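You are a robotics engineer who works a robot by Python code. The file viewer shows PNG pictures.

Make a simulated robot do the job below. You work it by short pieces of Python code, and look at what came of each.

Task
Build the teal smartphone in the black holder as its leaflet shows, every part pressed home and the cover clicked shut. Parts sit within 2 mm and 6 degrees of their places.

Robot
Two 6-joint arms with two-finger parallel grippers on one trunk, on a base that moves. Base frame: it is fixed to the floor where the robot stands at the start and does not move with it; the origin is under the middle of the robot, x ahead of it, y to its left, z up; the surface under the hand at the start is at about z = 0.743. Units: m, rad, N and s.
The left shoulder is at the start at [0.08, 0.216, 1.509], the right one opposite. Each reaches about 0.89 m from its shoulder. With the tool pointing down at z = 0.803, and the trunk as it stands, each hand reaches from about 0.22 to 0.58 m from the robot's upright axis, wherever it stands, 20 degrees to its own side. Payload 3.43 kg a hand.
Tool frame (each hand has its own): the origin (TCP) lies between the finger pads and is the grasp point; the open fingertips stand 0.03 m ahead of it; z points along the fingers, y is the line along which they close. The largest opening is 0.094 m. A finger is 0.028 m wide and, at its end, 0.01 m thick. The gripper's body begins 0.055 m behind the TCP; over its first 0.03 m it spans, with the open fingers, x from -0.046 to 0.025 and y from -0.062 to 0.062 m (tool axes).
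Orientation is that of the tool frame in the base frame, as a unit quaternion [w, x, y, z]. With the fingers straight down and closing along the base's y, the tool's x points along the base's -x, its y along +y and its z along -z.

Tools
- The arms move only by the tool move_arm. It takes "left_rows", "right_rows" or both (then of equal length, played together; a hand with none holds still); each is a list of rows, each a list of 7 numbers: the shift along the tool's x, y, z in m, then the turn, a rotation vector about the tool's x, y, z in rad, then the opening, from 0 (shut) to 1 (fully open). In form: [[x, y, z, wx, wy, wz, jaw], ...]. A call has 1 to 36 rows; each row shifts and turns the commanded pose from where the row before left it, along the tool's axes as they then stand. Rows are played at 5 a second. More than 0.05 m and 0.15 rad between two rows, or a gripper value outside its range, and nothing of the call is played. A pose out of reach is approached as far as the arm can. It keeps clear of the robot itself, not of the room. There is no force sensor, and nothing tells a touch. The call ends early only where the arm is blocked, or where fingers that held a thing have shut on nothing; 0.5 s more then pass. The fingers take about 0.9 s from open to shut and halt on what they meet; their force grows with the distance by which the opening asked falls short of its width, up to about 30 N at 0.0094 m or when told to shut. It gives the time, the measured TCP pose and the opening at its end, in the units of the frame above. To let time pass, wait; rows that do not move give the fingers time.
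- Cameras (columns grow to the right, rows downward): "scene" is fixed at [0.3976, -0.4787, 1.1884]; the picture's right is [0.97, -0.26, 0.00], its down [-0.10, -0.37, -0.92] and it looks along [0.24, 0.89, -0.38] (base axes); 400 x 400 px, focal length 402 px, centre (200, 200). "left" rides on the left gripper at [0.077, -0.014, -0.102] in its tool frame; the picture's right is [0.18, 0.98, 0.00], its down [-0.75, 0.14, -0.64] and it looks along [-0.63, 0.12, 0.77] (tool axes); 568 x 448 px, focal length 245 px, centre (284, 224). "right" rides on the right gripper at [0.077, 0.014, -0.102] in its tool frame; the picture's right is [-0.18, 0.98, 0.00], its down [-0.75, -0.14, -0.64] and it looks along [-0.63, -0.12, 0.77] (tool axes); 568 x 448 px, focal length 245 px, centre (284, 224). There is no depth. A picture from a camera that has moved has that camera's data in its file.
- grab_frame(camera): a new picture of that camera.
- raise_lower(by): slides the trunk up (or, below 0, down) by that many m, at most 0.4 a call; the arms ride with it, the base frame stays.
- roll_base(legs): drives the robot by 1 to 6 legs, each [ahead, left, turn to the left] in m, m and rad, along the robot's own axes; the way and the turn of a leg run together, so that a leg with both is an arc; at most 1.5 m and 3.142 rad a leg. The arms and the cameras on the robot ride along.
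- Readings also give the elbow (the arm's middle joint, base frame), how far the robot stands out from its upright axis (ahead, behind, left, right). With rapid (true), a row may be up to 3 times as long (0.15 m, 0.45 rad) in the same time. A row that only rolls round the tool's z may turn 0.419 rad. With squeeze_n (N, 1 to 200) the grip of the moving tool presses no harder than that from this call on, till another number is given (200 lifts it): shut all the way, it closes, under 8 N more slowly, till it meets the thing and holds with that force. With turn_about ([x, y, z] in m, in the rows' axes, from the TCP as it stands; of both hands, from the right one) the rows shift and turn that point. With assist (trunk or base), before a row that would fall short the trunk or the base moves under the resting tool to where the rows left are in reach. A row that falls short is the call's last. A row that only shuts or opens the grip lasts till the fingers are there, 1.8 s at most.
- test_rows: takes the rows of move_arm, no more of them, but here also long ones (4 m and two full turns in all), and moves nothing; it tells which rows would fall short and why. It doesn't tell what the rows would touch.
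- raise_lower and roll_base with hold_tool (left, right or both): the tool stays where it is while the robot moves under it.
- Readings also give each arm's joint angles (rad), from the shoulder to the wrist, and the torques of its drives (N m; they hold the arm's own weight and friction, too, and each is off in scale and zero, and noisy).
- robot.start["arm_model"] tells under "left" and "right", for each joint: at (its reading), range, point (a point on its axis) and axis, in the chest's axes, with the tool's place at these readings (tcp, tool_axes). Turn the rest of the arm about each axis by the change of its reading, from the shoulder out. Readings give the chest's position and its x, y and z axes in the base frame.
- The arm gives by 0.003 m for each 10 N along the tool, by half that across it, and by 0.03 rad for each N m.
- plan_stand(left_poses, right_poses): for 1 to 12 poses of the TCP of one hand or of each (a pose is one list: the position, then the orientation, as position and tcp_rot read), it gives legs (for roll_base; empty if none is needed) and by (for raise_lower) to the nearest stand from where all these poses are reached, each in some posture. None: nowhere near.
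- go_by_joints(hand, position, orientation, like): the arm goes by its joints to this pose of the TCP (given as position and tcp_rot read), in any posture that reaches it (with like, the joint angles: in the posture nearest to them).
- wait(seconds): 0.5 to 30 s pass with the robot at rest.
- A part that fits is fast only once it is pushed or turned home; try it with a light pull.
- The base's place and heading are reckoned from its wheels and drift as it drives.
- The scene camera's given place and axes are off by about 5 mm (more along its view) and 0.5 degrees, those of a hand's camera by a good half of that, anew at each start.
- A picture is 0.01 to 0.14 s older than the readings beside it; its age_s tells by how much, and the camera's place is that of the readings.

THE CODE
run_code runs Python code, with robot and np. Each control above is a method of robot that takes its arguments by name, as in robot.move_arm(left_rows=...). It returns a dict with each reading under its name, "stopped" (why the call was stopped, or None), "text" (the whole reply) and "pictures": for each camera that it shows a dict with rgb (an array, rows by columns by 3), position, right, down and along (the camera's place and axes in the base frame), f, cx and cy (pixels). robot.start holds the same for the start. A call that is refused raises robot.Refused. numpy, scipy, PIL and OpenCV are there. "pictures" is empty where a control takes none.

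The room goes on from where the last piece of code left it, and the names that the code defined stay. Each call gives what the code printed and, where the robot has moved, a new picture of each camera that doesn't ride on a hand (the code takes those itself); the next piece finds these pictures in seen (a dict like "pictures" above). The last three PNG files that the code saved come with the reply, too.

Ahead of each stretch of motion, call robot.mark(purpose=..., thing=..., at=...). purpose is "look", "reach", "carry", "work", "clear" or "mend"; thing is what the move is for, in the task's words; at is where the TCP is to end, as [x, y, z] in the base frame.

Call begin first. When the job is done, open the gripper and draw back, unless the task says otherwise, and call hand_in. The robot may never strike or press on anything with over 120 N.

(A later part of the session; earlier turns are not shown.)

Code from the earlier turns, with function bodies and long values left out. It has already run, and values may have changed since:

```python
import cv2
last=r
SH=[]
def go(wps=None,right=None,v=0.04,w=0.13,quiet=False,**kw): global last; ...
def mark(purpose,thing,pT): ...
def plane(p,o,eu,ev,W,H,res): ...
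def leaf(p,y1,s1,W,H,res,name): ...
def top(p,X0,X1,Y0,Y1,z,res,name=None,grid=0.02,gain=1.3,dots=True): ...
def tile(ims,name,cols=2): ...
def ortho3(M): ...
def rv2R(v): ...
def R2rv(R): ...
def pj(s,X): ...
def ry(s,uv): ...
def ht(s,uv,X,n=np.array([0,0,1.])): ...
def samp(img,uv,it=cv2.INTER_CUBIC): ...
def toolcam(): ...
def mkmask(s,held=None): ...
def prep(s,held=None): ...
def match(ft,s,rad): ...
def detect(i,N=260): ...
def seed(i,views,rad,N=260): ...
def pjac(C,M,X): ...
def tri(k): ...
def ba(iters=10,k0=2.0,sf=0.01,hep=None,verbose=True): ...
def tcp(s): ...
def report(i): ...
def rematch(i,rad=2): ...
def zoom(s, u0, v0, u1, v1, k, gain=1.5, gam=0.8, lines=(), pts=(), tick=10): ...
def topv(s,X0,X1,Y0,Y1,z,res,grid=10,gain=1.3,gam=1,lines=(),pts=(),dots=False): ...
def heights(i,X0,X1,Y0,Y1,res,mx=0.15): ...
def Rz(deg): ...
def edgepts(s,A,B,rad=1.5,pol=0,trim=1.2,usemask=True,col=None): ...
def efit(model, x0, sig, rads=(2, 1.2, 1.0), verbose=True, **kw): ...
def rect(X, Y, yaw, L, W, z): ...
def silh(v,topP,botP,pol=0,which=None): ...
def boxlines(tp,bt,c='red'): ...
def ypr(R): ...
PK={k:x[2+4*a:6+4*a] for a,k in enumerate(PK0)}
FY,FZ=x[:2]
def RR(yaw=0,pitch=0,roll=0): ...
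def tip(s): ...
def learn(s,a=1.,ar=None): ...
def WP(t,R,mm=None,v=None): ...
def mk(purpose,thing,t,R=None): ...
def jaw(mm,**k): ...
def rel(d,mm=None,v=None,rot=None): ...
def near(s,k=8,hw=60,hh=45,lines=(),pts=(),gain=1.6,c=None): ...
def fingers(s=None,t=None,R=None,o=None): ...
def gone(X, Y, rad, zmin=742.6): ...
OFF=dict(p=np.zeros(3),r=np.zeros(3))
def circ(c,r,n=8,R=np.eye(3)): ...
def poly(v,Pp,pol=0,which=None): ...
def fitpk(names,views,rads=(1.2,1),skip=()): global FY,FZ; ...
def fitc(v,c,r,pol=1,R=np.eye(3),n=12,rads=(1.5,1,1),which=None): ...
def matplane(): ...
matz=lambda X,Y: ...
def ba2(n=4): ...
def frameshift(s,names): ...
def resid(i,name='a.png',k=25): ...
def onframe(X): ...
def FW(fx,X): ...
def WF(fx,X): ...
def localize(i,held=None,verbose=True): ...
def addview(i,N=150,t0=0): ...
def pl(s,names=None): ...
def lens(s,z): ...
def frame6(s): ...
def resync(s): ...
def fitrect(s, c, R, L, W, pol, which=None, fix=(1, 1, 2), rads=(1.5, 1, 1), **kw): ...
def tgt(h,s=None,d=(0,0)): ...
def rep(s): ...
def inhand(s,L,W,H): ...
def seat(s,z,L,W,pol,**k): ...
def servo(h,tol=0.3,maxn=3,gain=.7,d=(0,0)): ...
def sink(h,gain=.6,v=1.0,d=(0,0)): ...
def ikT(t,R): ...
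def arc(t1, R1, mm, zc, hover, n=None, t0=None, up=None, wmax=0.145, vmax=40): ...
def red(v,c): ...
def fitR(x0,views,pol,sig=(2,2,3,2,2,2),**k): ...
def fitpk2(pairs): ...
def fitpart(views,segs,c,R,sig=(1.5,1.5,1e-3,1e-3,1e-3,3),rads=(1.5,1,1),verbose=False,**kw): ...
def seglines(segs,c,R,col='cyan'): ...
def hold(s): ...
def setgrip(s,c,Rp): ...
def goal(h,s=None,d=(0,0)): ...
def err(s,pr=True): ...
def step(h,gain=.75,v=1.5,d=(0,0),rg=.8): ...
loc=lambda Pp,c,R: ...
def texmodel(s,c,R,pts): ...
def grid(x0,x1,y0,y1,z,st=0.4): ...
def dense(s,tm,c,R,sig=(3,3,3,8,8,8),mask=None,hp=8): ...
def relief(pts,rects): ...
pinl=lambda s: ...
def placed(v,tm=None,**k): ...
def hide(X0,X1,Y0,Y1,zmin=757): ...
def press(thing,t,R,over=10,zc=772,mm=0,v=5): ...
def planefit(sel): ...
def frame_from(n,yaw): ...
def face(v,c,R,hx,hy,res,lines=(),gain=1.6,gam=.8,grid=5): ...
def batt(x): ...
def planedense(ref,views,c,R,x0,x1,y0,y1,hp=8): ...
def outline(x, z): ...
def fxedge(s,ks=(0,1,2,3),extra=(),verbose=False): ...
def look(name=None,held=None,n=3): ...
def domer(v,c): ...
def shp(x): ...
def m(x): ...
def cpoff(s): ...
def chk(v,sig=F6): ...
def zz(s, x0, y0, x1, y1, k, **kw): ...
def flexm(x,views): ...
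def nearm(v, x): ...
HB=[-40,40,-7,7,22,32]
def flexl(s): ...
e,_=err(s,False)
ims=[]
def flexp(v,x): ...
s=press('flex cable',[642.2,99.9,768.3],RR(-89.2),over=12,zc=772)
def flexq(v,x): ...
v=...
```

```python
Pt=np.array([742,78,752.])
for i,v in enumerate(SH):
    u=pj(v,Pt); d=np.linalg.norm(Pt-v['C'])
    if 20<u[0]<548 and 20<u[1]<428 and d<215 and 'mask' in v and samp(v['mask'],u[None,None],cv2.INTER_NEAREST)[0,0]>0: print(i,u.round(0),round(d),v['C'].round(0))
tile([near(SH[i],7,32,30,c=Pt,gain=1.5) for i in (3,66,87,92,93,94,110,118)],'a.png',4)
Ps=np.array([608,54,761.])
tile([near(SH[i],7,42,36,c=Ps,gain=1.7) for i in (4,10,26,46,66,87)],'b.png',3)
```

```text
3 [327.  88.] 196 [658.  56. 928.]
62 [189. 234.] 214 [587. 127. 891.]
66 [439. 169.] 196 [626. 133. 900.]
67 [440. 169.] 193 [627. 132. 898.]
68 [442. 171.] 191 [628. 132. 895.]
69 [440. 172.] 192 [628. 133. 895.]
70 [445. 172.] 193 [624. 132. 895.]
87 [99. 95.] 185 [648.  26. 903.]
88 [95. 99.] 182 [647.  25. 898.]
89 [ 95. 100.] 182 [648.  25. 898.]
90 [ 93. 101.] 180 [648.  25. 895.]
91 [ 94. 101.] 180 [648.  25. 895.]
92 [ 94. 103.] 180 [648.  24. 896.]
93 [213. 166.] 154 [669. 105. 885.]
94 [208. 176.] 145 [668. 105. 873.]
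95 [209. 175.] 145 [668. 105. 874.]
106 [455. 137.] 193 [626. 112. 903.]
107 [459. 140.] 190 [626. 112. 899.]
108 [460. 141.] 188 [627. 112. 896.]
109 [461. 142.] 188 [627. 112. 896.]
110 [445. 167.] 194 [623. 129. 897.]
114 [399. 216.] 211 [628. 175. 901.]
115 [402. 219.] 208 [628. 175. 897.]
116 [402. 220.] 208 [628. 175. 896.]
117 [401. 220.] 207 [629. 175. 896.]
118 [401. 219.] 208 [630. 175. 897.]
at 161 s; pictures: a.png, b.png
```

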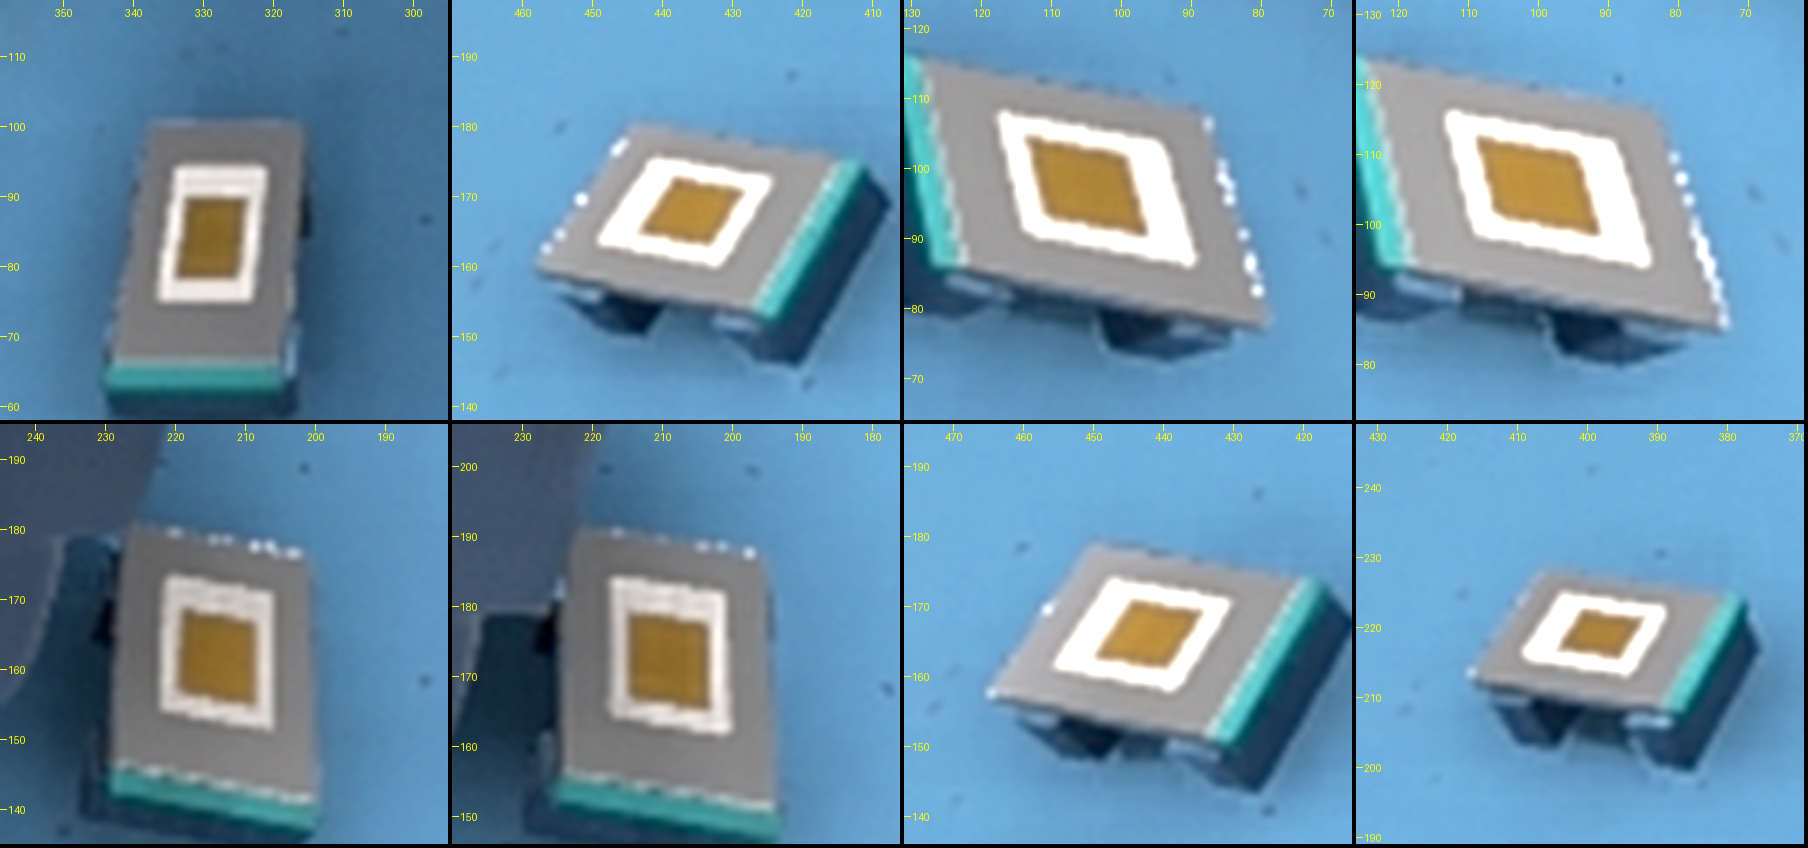

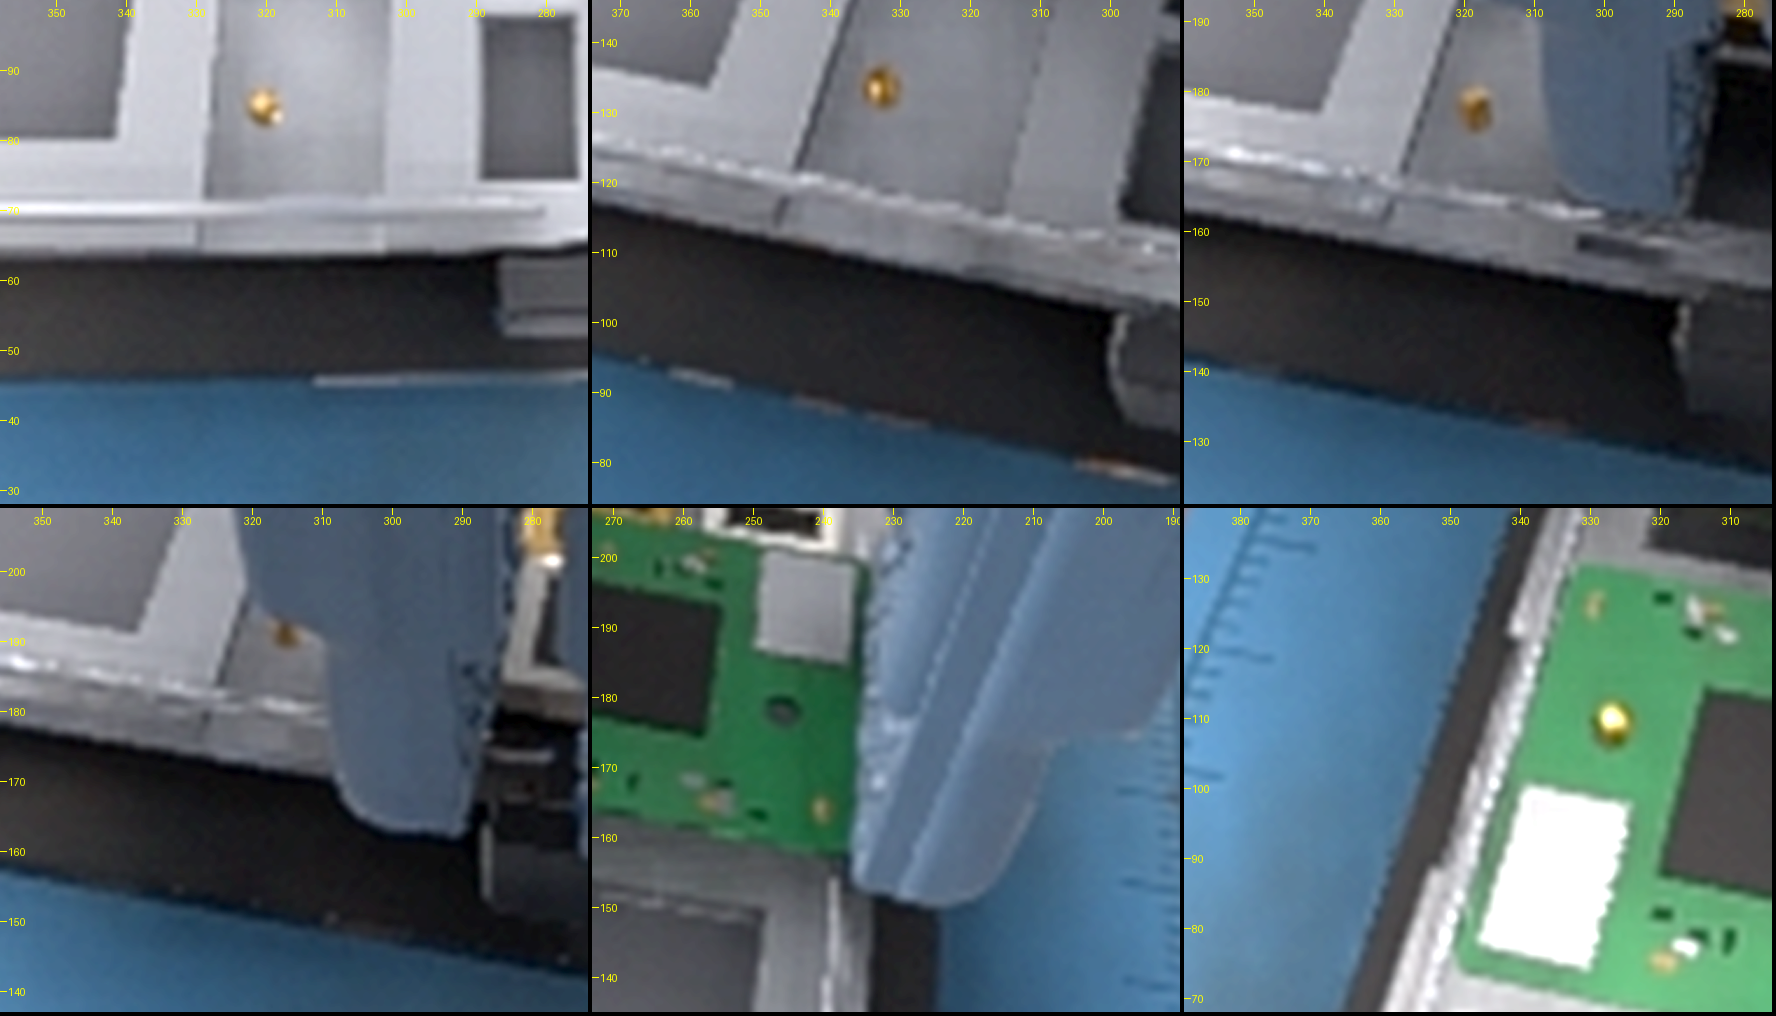

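```python
VS=[3,66,87,92,93,94,106,110,114,118]
tile([topv(i,724,760,62,94,753.0,0.08,grid=5,gain=1.3) for i in (3,66,87,93,94,106,110,118)],'a.png',4)
xw=fitR([742,78.3,0.5,13.3,9.5,753.0],VS,-1)
xg=fitR([741.3,78.3,0.5,7.5,6.3,753.0],VS,+1)
```

```text
fit [743.37  78.6    1.04  13.92   9.1  752.95] sd [0.03 0.01 0.18 0.06 0.02 0.03]
   edge res px [(-0.05, 11), (0.04, 14), (0.11, 1), (-0.13, 14), (0.17, 13), (-0.08, 15), None, (-0.05, 13), (0.04, 16), (0.02, 17), (-0.05, 2), (0.03, 21), (-0.04, 17), (0.07, 19), (0.2, 2), (0.06, 20), (-0.26, 7), (-0.11, 3), (0.45, 1), (-0.03, 15), (0.01, 5), None, (-0.12, 3), (0.15, 16), (0.01, 15), (0.12, 14), None, (-0.01, 16), (0.39, 13), (0.02, 13), (0.17, 2), (-0.06, 13), (-0.31, 4), (-0.14, 12), (-0.1, 1), (-0.32, 11), (-0.1, 2), (-0.13, 12), (-0.03, 1), (-0.27, 11)]
fit [740.91  78.54   0.47   7.69   6.13 752.96] sd [0.91 0.02 0.41 1.81 0.02 0.04]
   edge res px [None, (0.2, 9), None, (0.1, 8), None, (0.05, 8), None, (0.1, 8), None, (-0.1, 11), None, (-0.09, 11), None, (-0.09, 11), None, (-0.02, 12), None, (-0.13, 6), None, (-0.19, 10), None, (-0.05, 4), (-0.0, 2), (-0.14, 10), None, (-0.01, 9), None, (0.03, 7), None, (0.04, 7), None, (0.1, 7), None, (0.24, 6), None, (0.27, 7), None, (0.28, 6), None, (0.29, 6)]
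at 161 s; pictures: a.png
```

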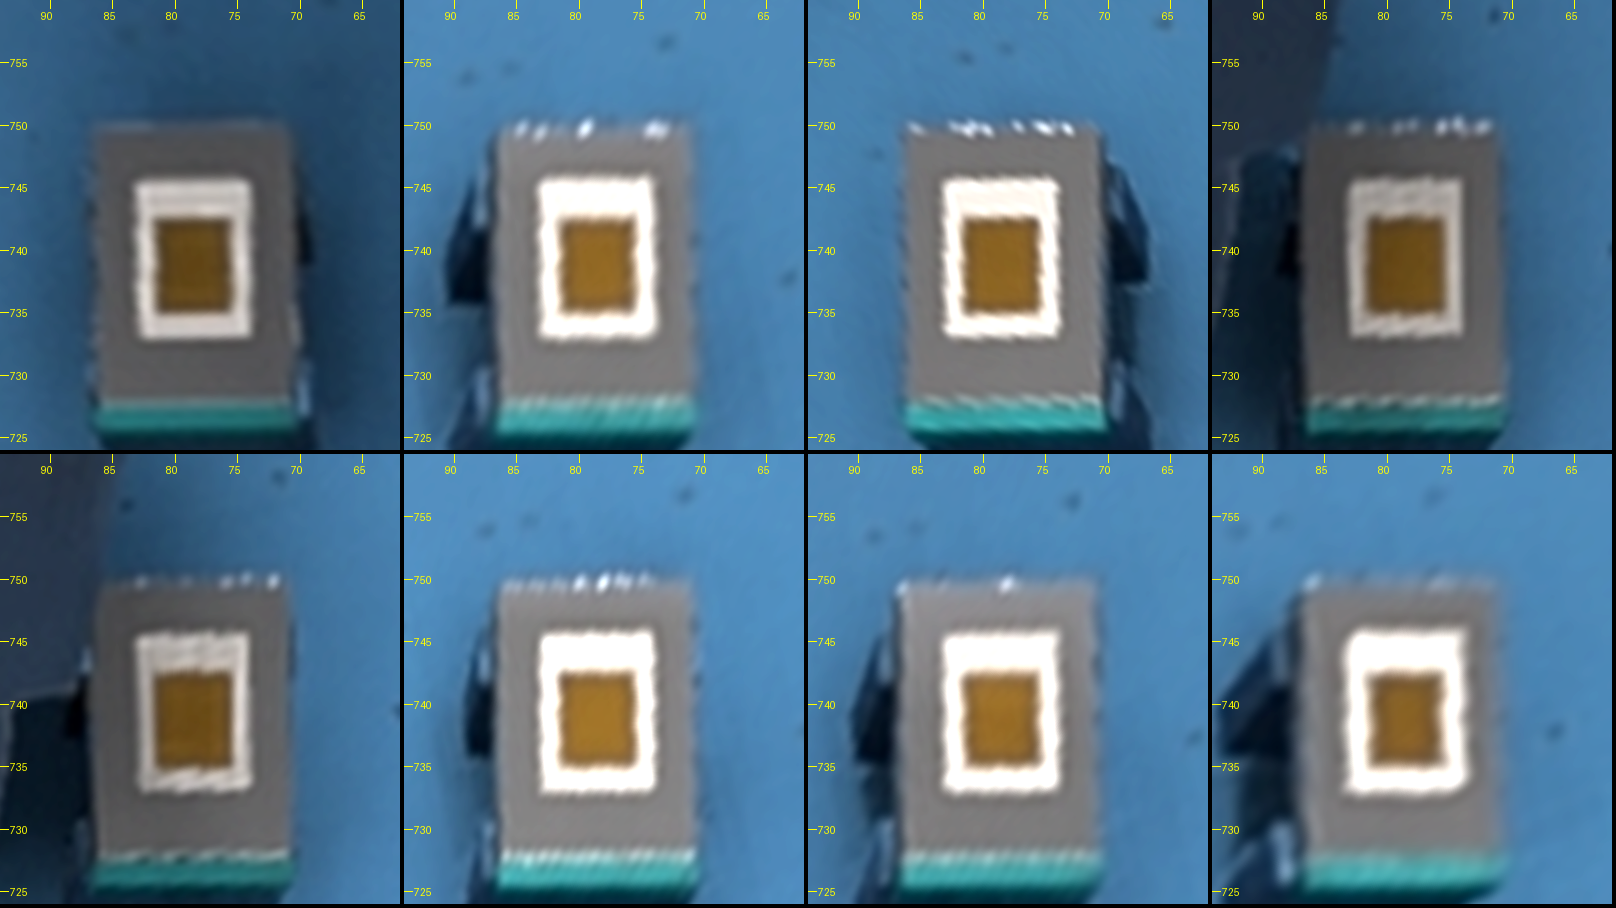

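```python
xw=fitR([739.3,78.55,0.3,12.8,9.1,753.0],VS,-1,verbose=False); print(xw.round(2))
xg=fitR([738.8,78.55,0.3,7.5,6.1,753.0],VS,+1,verbose=False); print(xg.round(2))
# grey plate: colour edges (red channel relative to blue)
def tm(x):
    X,Y,yaw,L,W,z,th=x; Pp=rect(X,Y,yaw,L,W,z); Pb=rect(X,Y,yaw,L,W,z-th); out=[]
    for v in VS:
        C=SH[v]['C']
        out+=poly(v,Pp,-1,which=[0,2])+poly(v,Pp,-1,which=[1,3])
    return out
xt=efit(tm,[739,78.55,0.3,22.3,15.6,752.9,1.5],[2,2,2,2,2,2,1],col=[1,0,0],rads=(1.5,1,1))
def tl(x):
    X,Y,yaw,L,W,z=x; Pp=rect(X,Y,yaw,L,W,z); return sum([poly(v,Pp,-1,which=[2]) for v in VS],[])
efit(tl,[737.8,78.55,0.3,24.5,15.6,752.9],[2,.01,2,.01,.01,1],col=[0,1,0],rads=(1.5,1,1))
Lr=[(rect(737.85,78.55,0.3,24.5,15.6,752.9),'red'),(rect(737.85,78.55,0.3,24.5,15.6,750.9),'yellow')]
tile([near(SH[i],12,32,22,c=np.array([738,78.5,750]),gain=1.7,lines=Lr if k>1 else ()) for k,i in enumerate((87,118,87,118))],'a.png',2)
tile([topv(i,600,640,38,70,763.1,0.07,grid=5,gain=1.6) for i in (4,5,10,22,26,46,56,62)],'b.png',4)
```

```text
[739.35  78.53   0.71  12.56   9.09 753.  ]
[738.71  78.51   0.68   7.74   6.13 753.05]
fit [739.12  78.52   0.74  22.99  15.85 752.45   1.5 ] sd [0.02 0.01 0.06 0.02 0.02 0.03 1.  ]
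   edge res px [(-0.01, 20), (-0.2, 23), (-0.11, 33), (-0.29, 28), (-0.03, 24), (-0.34, 21), (0.24, 31), (-0.04, 29), (0.03, 30), (0.2, 29), (0.02, 41), (0.02, 45), (-0.06, 28), (0.19, 29), (0.07, 42), (0.27, 43), (-0.18, 12), (0.09, 28), (-0.46, 15), (0.04, 34), (-0.05, 12), (0.1, 30), (0.44, 4), (0.24, 35), (0.07, 28), (-0.2, 28), (0.26, 33), (0.07, 30), (0.33, 25), (-0.32, 22), (-0.04, 32), (0.03, 30), (-0.22, 17), None, (-0.05, 26), (-0.43, 22), (-0.05, 17), None, (-0.06, 27), (-0.31, 24)]
fit [738.11  78.55   0.75  24.5   15.6  752.3 ] sd [0.05 0.01 0.13 0.01 0.01 0.09]
   edge res px [(0.01, 23), (-0.06, 23), (0.08, 28), (0.06, 29), (-0.04, 28), (-0.03, 30), (-0.05, 27), (0.02, 24), (0.03, 16), (-0.07, 17)]
at 161 s; pictures: a.png, b.png
```

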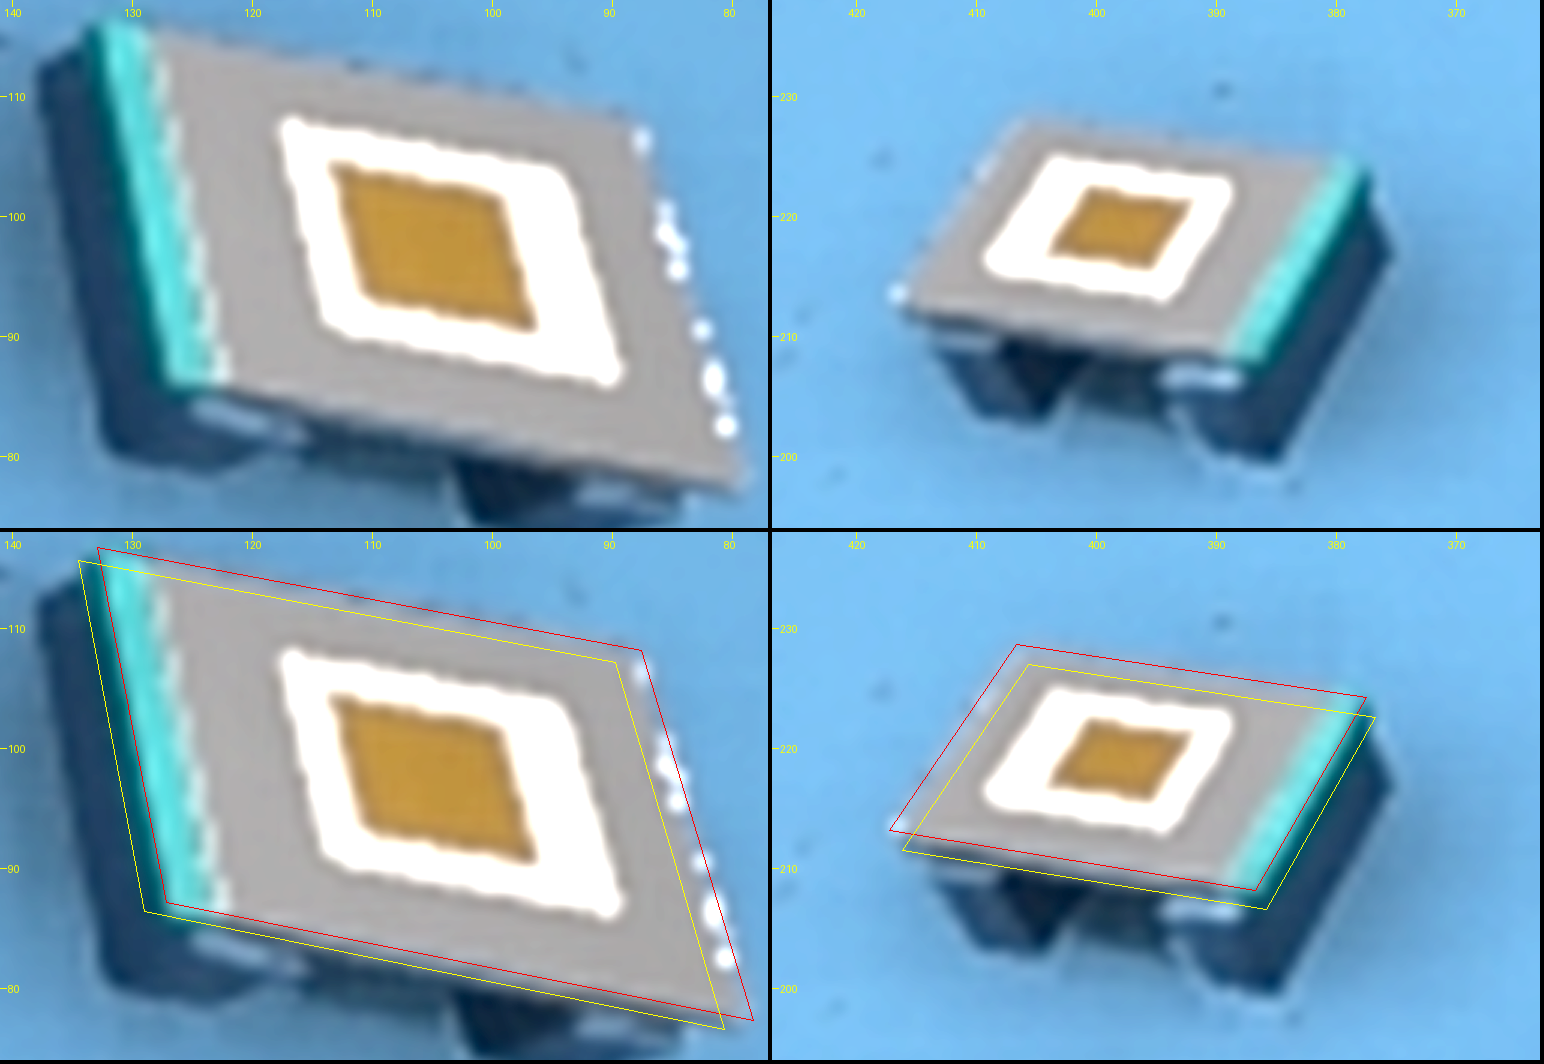

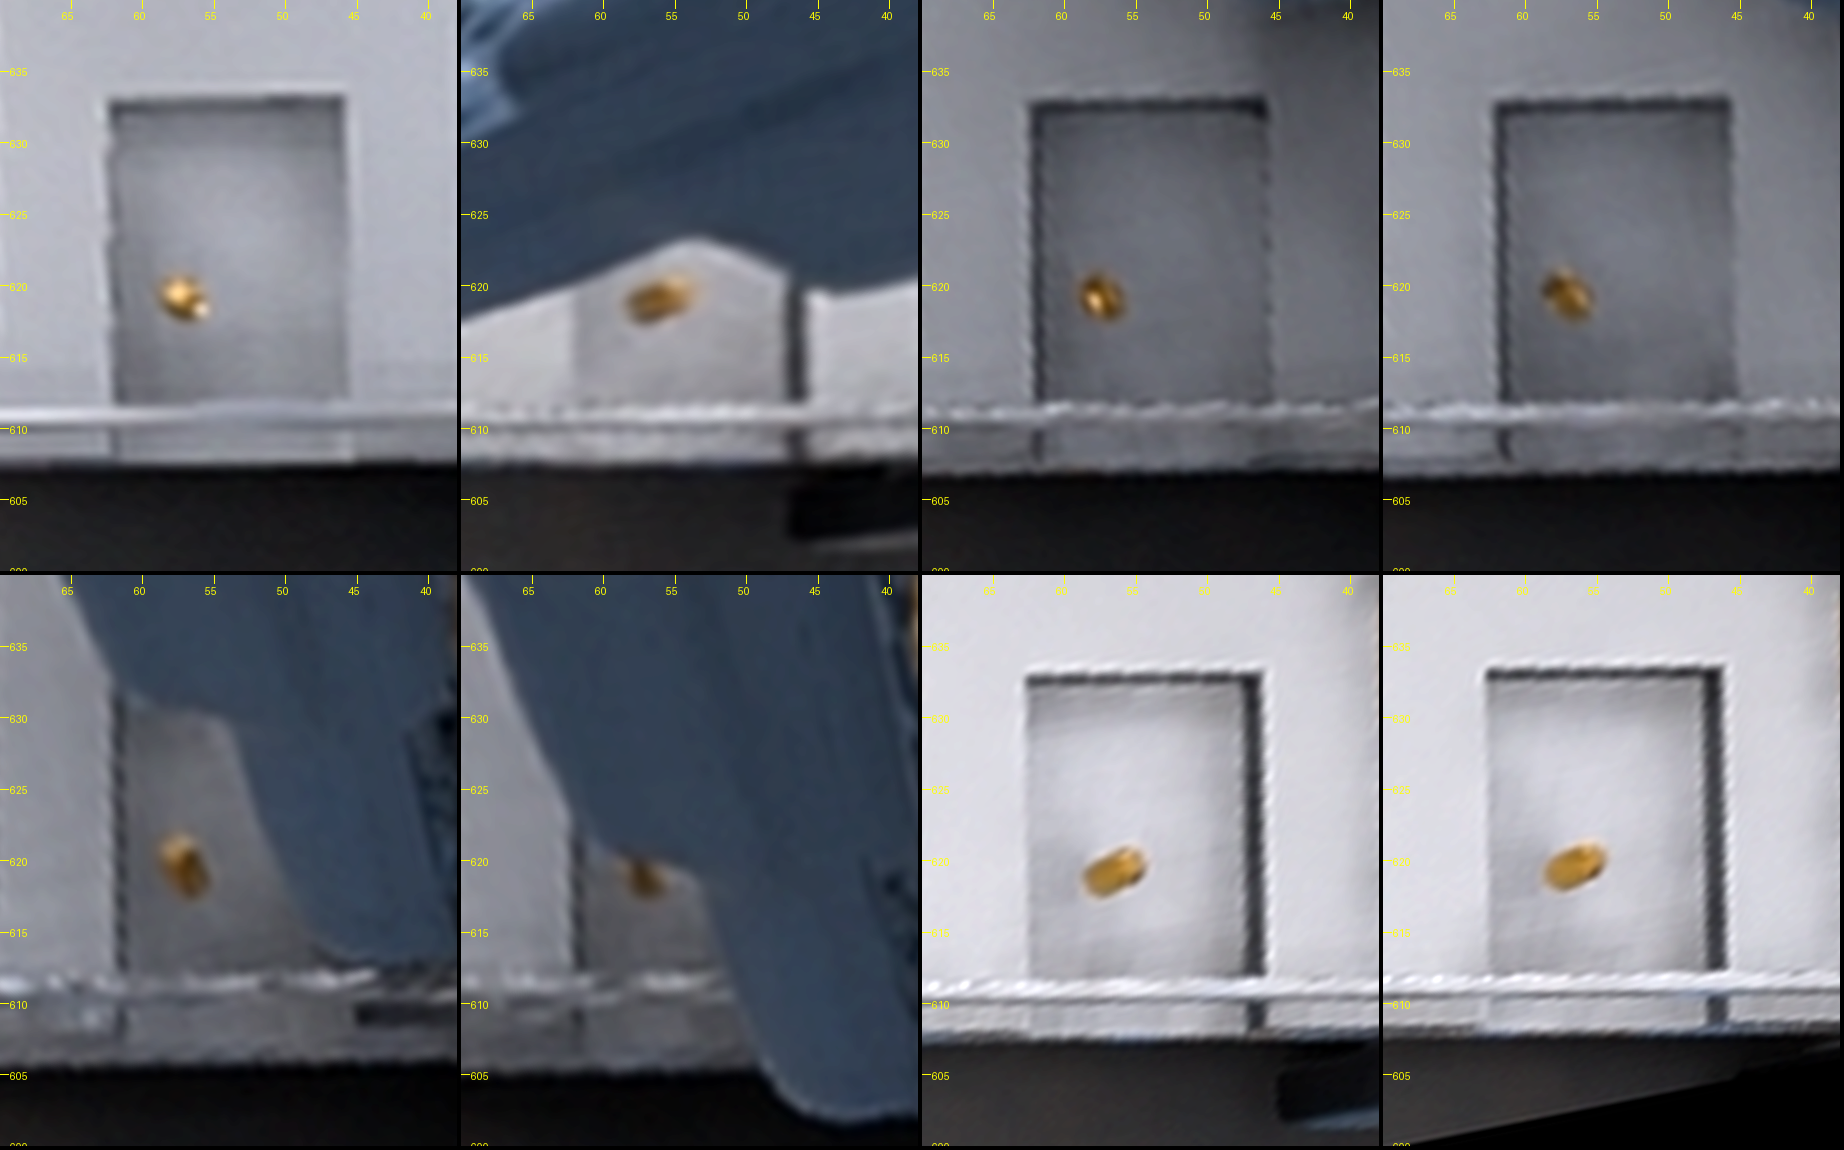

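```python
def slotm(x,views):
    Yc,W,Xe,dp=x; out=[]
    for i in views:
        v=SH[i]; fx=v.get('fx',np.zeros(3)); f=lambda a,b,z: FW(fx,np.array([620,Yc,z])+Rz(FY)@[a-620,b,0])
        C=v['C']
        if C[1]>80:
            out+=[(v,f(613,-W/2,FZ),f(631,-W/2,FZ),+1),(v,f(613,-W/2,FZ-dp),f(631,-W/2,FZ-dp),-1),(v,f(631,W/2,FZ),f(613,W/2,FZ),+1)]
        else:
            out+=[(v,f(631,W/2,FZ),f(613,W/2,FZ),+1),(v,f(613,-W/2,FZ),f(631,-W/2,FZ),+1)]
        out+=[(v,f(Xe,-6,FZ),f(Xe,7,FZ),+1)]
    return out
for vs in ([56],[57],[58],[60],[62],[4],[10],[22]):
    x=efit(lambda x:slotm(x,vs),[54.1,16.6,633.2,2.3],[2,2,2,2],rads=(1.2,1,1),verbose=False); print(vs,x.round(2),np.round(SH[vs[0]].get('fx',0),2), fxedge(SH[vs[0]]).round(2) if 'fx' in SH[vs[0]] else '')
# dark band integral
for i in (56,58,62):
    v=SH[i]; ys=np.arange(41,52,0.1); xs=np.arange(614,630,0.3)
    P=np.array([[FW(v['fx'],np.array([620,y,FZ])+Rz(FY)@[x-620,0,0]) for y in ys] for x in xs]); a=samp(v['rgb'].astype(np.float32),pj(v,P)).mean((0,2))
    print(i,a[::3].round(0))
# rails
def rail(x):
    X0,X1,Ya,Yb,z=x; out=[]
    for i in (66,110,114,118,106): out.append((i,[X1-.5,Yb,z],[X0+.5,Yb,z],-1))
    for i in (87,92): out.append((i,[X0+.5,Ya,z],[X1-.5,Ya,z],-1))
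    return out
tile([topv(i,718,754,62,94,750.8,0.08,grid=5,gain=1.8) for i in (3,66,87,93,94,106,110,118)],'a.png',4)
```

```text
[56] [ 54.1   16.61 633.11   2.23] [ 0.09  0.26 -0.01] [ 0.03  0.26 -0.1 ]
[57] [ 54.06  16.6  633.12   2.22] [ 0.11  0.23 -0.03] [ 0.06  0.22 -0.1 ]
[58] [ 54.11  16.59 633.06   2.2 ] [0.11 0.25 0.02] [ 0.04  0.26 -0.09]
[60] [ 54.08  16.59 633.06   2.19] [ 0.15  0.23 -0.  ] [ 0.09  0.23 -0.08]
[62] [ 54.14  16.6  633.15   2.19] [ 0.42  0.23 -0.03] [ 0.47  0.29 -0.01]
[4] [ 53.98  16.8  633.29   2.3 ] [0. 0. 0.] [-0.22 -0.13 -0.33]
[10] [ 53.96  16.84 633.14   2.3 ] [0. 0. 0.] [ 0.04 -0.07  0.06]
[22] [ 54.    16.78 633.1    2.3 ] [-0.08 -0.19  0.23] [-0.07 -0.26  0.24]
56 [133. 134. 134. 135. 135. 135. 135. 135. 135. 135. 135. 135. 136. 139. 144. 131.  91.  51.  35.  39.  61.  91. 106. 107. 107. 108. 109. 111. 113. 117. 119.
 121. 122. 124. 125. 126. 127.]
58 [135. 135. 136. 136. 136. 137. 137. 137. 137. 137. 137. 137. 137. 140. 145. 134.  94.  53.  36.  39.  58.  89. 108. 110. 110. 110. 112. 114. 116. 119. 122.
 124. 125. 126. 127. 128. 129.]
62 [133. 134. 135. 135. 135. 135. 135. 136. 135. 135. 135. 134. 134. 136. 141. 134.  96.  55.  40.  41.  57.  88. 110. 112. 110. 111. 112. 114. 115. 118. 120.
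 122. 123. 124. 125. 126. 127.]
at 161 s; pictures: a.png
```

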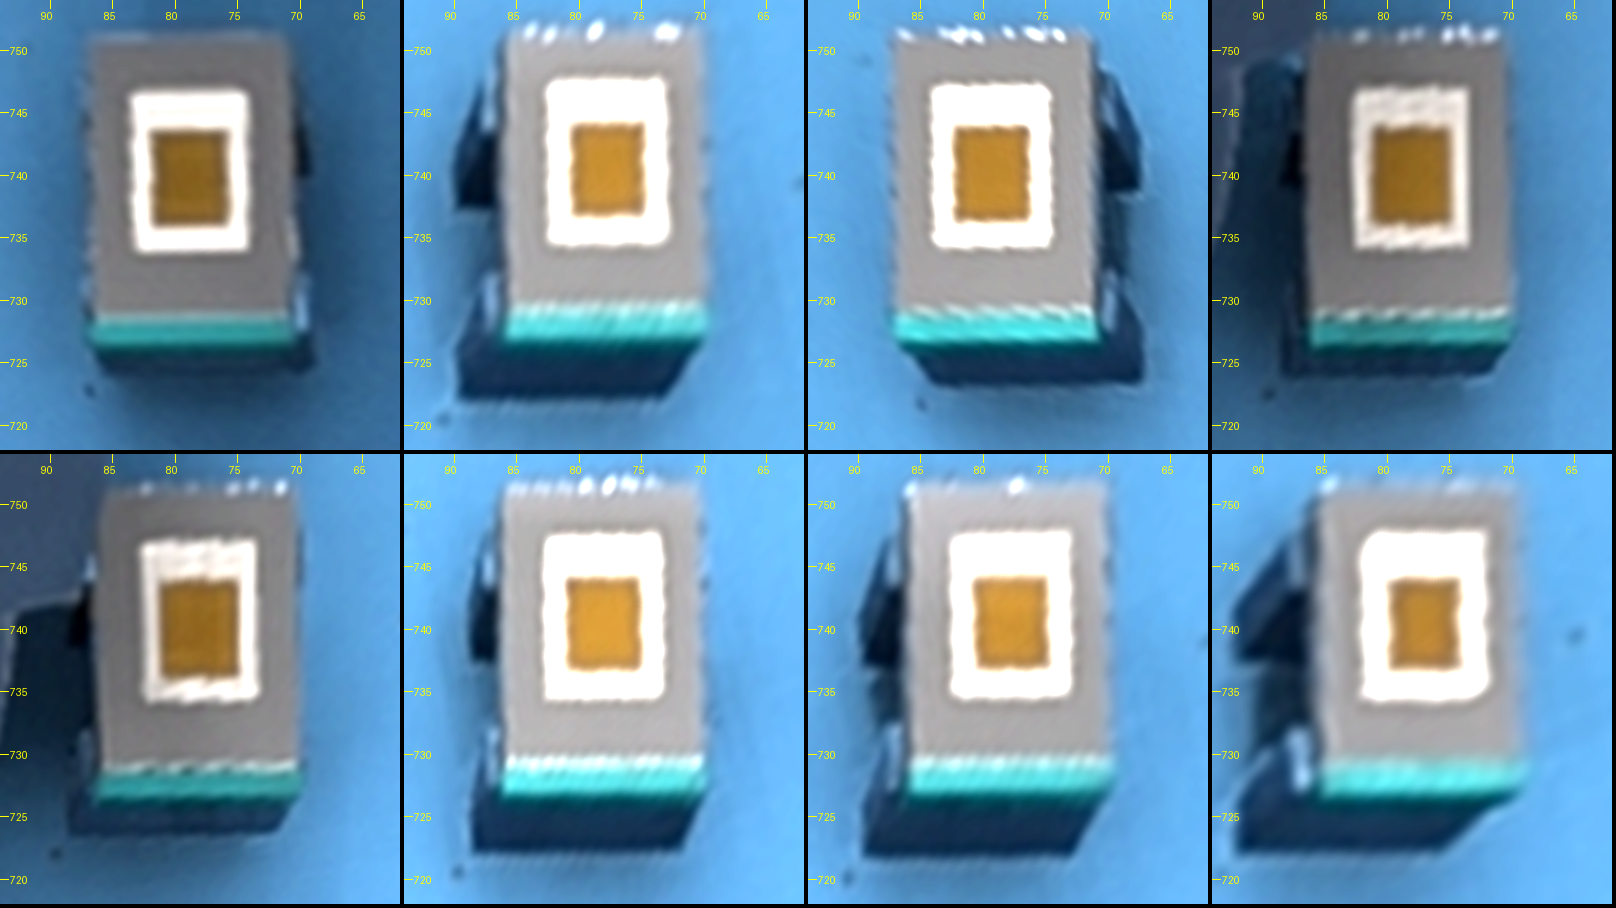

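```python
cT=np.array([738.22,78.51,752.45]); RTp=Rz(0.72); LT,WT,HT=24.75,15.8,1.7
RS=RR(0.72,-10); tS=np.array([722.7,78.32,753.5])
print(ypr(RS), tS+RS@[-14,0,0], tS+RS@[14,0,0], ikT(tS,RS), ikT([579,53.5,763.7],RS), ikT([593,53.5,763.7],RS), ikT([578,53.5,760],RR(0.7,3)))
assert (tS+RS@[-14,0,0])[2]<tS[2]
OFF['r']=np.zeros(3); OFF['p']=np.array([0.,0.,2.0])
mk('reach','SIM tray',tS,RS)
go(arc(tS,RS,26,783,6),w=0.149,squeeze_n=30)
s=look('a.png'); learn(s); print(OFF)
trayl=lambda c,R,col='cyan':[(rect(0,0,0,LT,WT,0)@R.T+c,col)]
near(s,9,55,45,lines=fingers(s)+trayl(cT,RTp)).save('b.png')
```

```text
[  0.72 -10.     0.  ] [736.48621995  78.49325187 751.06892551] [708.91378005  78.14674813 755.93107449] (array([-0.23,  0.26,  0.  ,  1.22,  0.04, -1.65,  0.23]), np.float64(0.0), np.float64(0.36)) (array([-0.41, -0.12,  0.  ,  1.7 ,  0.07, -1.75,  0.42]), np.float64(0.0), np.float64(0.26)) (array([-0.39, -0.08,  0.  ,  1.67,  0.07, -1.75,  0.4 ]), np.float64(0.0), np.float64(0.26)) (array([-0.49, -0.25,  0.  ,  1.82, -0.02, -1.53,  0.49]), np.float64(0.0), np.float64(0.48))
left t 164.0 n 15 T [0.7291 0.0807 0.7888] err mm [1.2 2.3 2. ] deg [ 0.01 -0.06 -0.04] open 0.025  
shot 119
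  tip [723.27  78.83 759.6 ] sd [0.02 0.02 0.04] ypr [ 0.68 -9.99  0.04] | -cmd [0.57 0.51 2.1 ] -read [-0.6 -0.  -0.7] | n 108 6 e 1.13 fx [-0.35 -0.09 -0.48]
  fx edge [ 0.14 -0.27 -0.13]
{'p': array([0.56723793, 0.5085157 , 2.1004597 ]), 'r': array([ 0.00063708, -0.00024485, -0.00079556])}
at 164 s; pictures: scene, a.png, b.png
```

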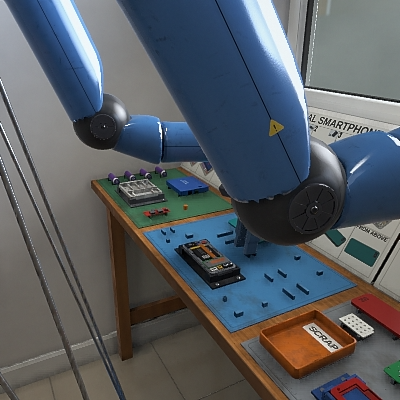

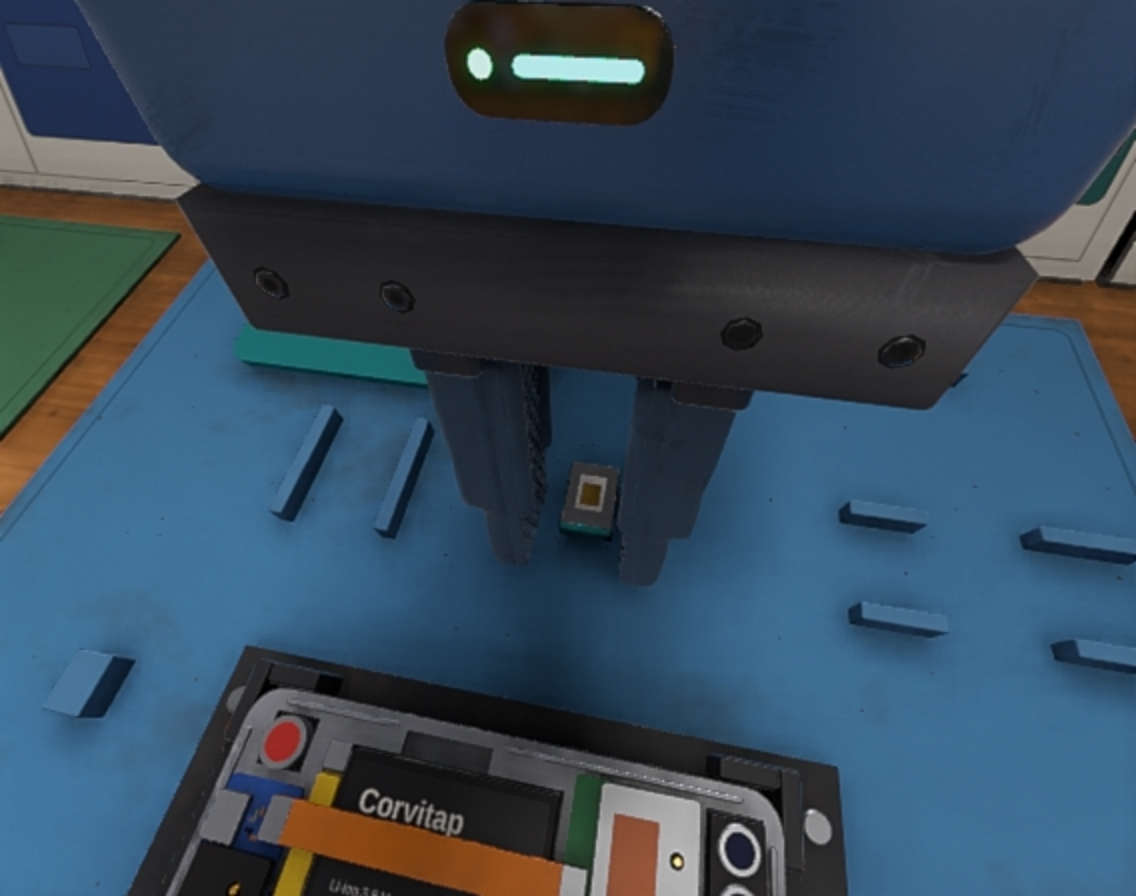

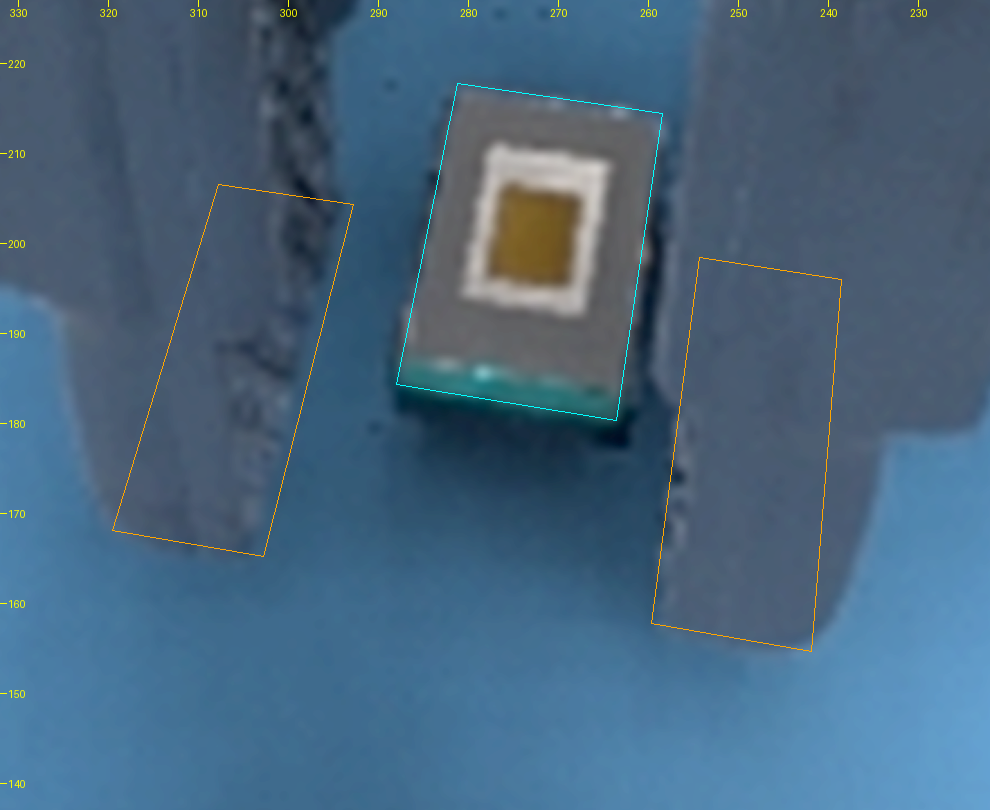

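```python
v=SH[119]; hide(610,664,39,64,763.5); addview(119,t0=106)
def flexz(v,x):
    X,z,sl=x; f=lambda a,Y: FW(v['fx'],np.array([X,99.87,z+sl*(Y-100)/30])+Rz(0.87)@[a,Y-100,0])
    return [(v,f(4.17,70),f(4.17,130),-1),(v,f(-4.17,130),f(-4.17,85),-1)]
efit(lambda x:flexz(v,x),[642.42,767.2,0],[.01,2,1],col=[1,-.5,-.5],rads=(1.5,1,1),usemask=False)
topv(v,625,672,15,160,766.5,0.09,gain=1.6,gam=.8,lines=pl(v)+pinl(v)).save('a.png')
go([WP(tS+[0.25,0.05,0],RS,20,3)],quiet=True); s=look(); print(last['left_opening'],last['stopped'],last['left_joint torques'])
near(s,9,55,45,lines=fingers(s)+trayl(cT,RTp)).save('b.png')
```

```text
fit [642.25 765.9   -0.64] sd [0.05 0.22 0.07]
   edge res px [(0.1, 127), (0.06, 92)]
shot 120
  tip [722.89  78.61 753.3 ] sd [0.02 0.03 0.04] ypr [  0.67 -10.02   0.04] | -cmd [0.51 0.75 1.9 ] -read [ 0.6  0.5 -1.2] | n 96 7 e 1.16 fx [-0.34 -0.06 -0.45]
  fx edge [ 0.14 -0.24 -0.13]
0.0198 None [0.0, 11.4, -0.82, 5.97, 0.35, -0.49, -0.09]
at 165 s; pictures: scene, a.png, b.png
```

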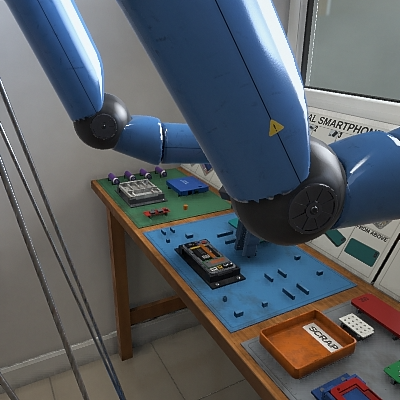

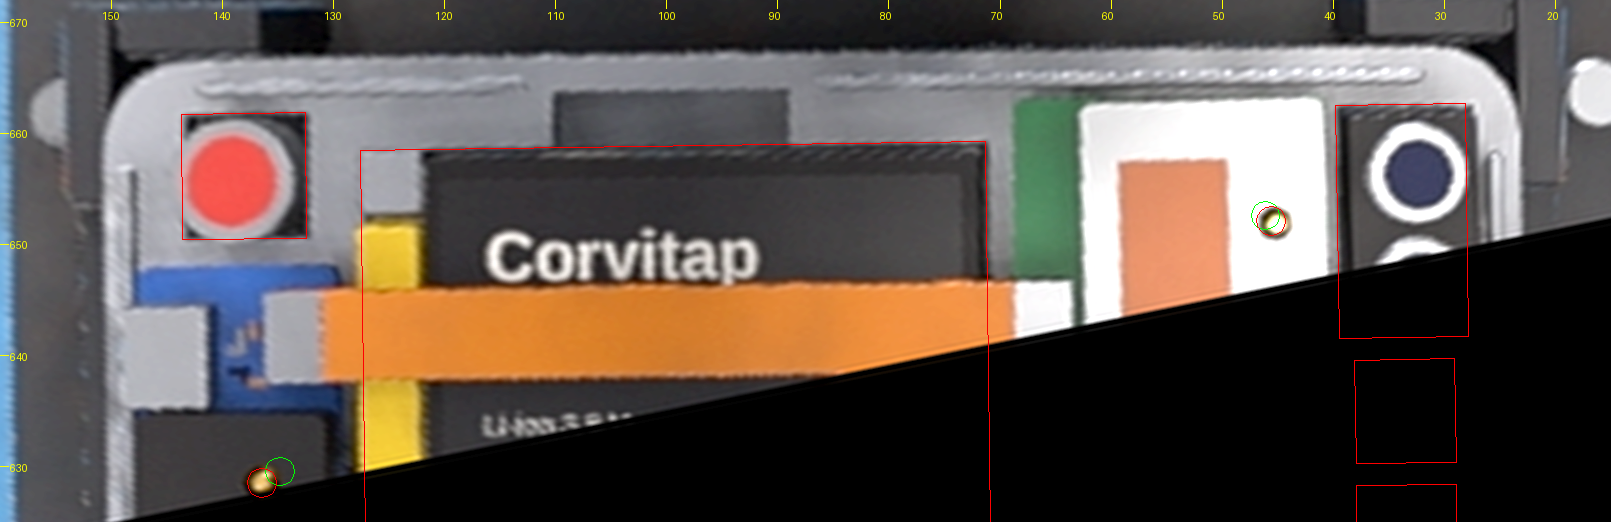

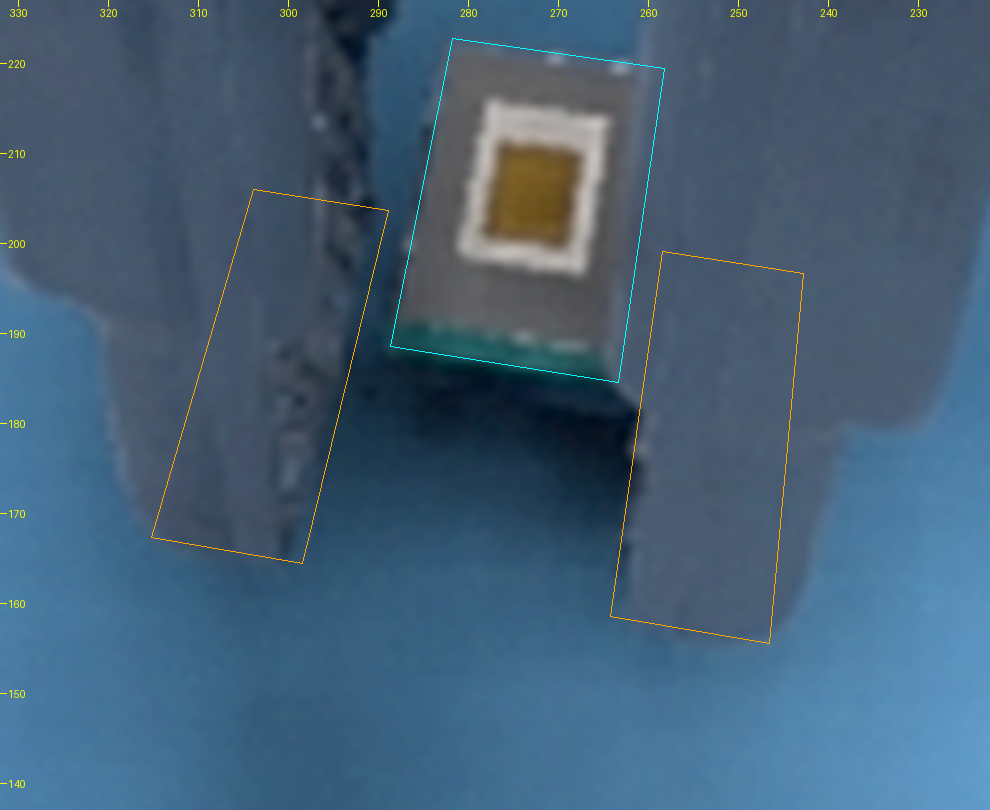

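```python
s0=SH[120]
pts=grid(-12,11,-4.2,7,0,0.3); k=(abs(pts[...,0]-1.13)<6.9)&(abs(pts[...,1])<5.2); pts[k,2]=0.55
TM=texmodel(s0,cT,RTp,pts); MK=pts[...,1]>-2.5
go([(None,None,0)],squeeze_n=5); s=look()
c,Rp,x,sd,e=dense(s,TM,cT,RTp,mask=MK); print(x.round(2),sd.round(2),e)
c,Rp,x,sd,e=dense(s,TM,cT,RTp,mask=MK,sig=(.01,3,3,8,8,8)); print(x.round(2),sd.round(2),e)
tile([near(v,14,28,28,lines=trayl(cT,RTp),c=cT,gain=2) for v in (s0,s)],'b.png',2)
```

```text
left t 165.8 n 1 T [0.729  0.0773 0.7822] err mm [ 1.5 -0.6  1.5] deg [ 0.05 -0.08 -0.09] open 0.0179  
shot 121
  tip [722.98  78.2  752.88] sd [0.02 0.03 0.05] ypr [  0.64 -10.02  -0.02] | -cmd [0.6  0.34 1.48] -read [ 0.6  0.5 -1.2] | n 96 6 e 1.18 fx [-0.35 -0.04 -0.42]
  fx edge [ 0.12 -0.25 -0.15]
[ 0.43  0.09 -0.93  0.73 -0.84  0.6 ] [0.17 0.04 0.36 0.89 0.44 0.27] 0.19630152
[ 0.    0.01 -0.02  0.67 -0.06  0.59] [0.01 0.02 0.04 0.85 0.32 0.26] 0.19602297
at 166 s; pictures: scene, b.png
```

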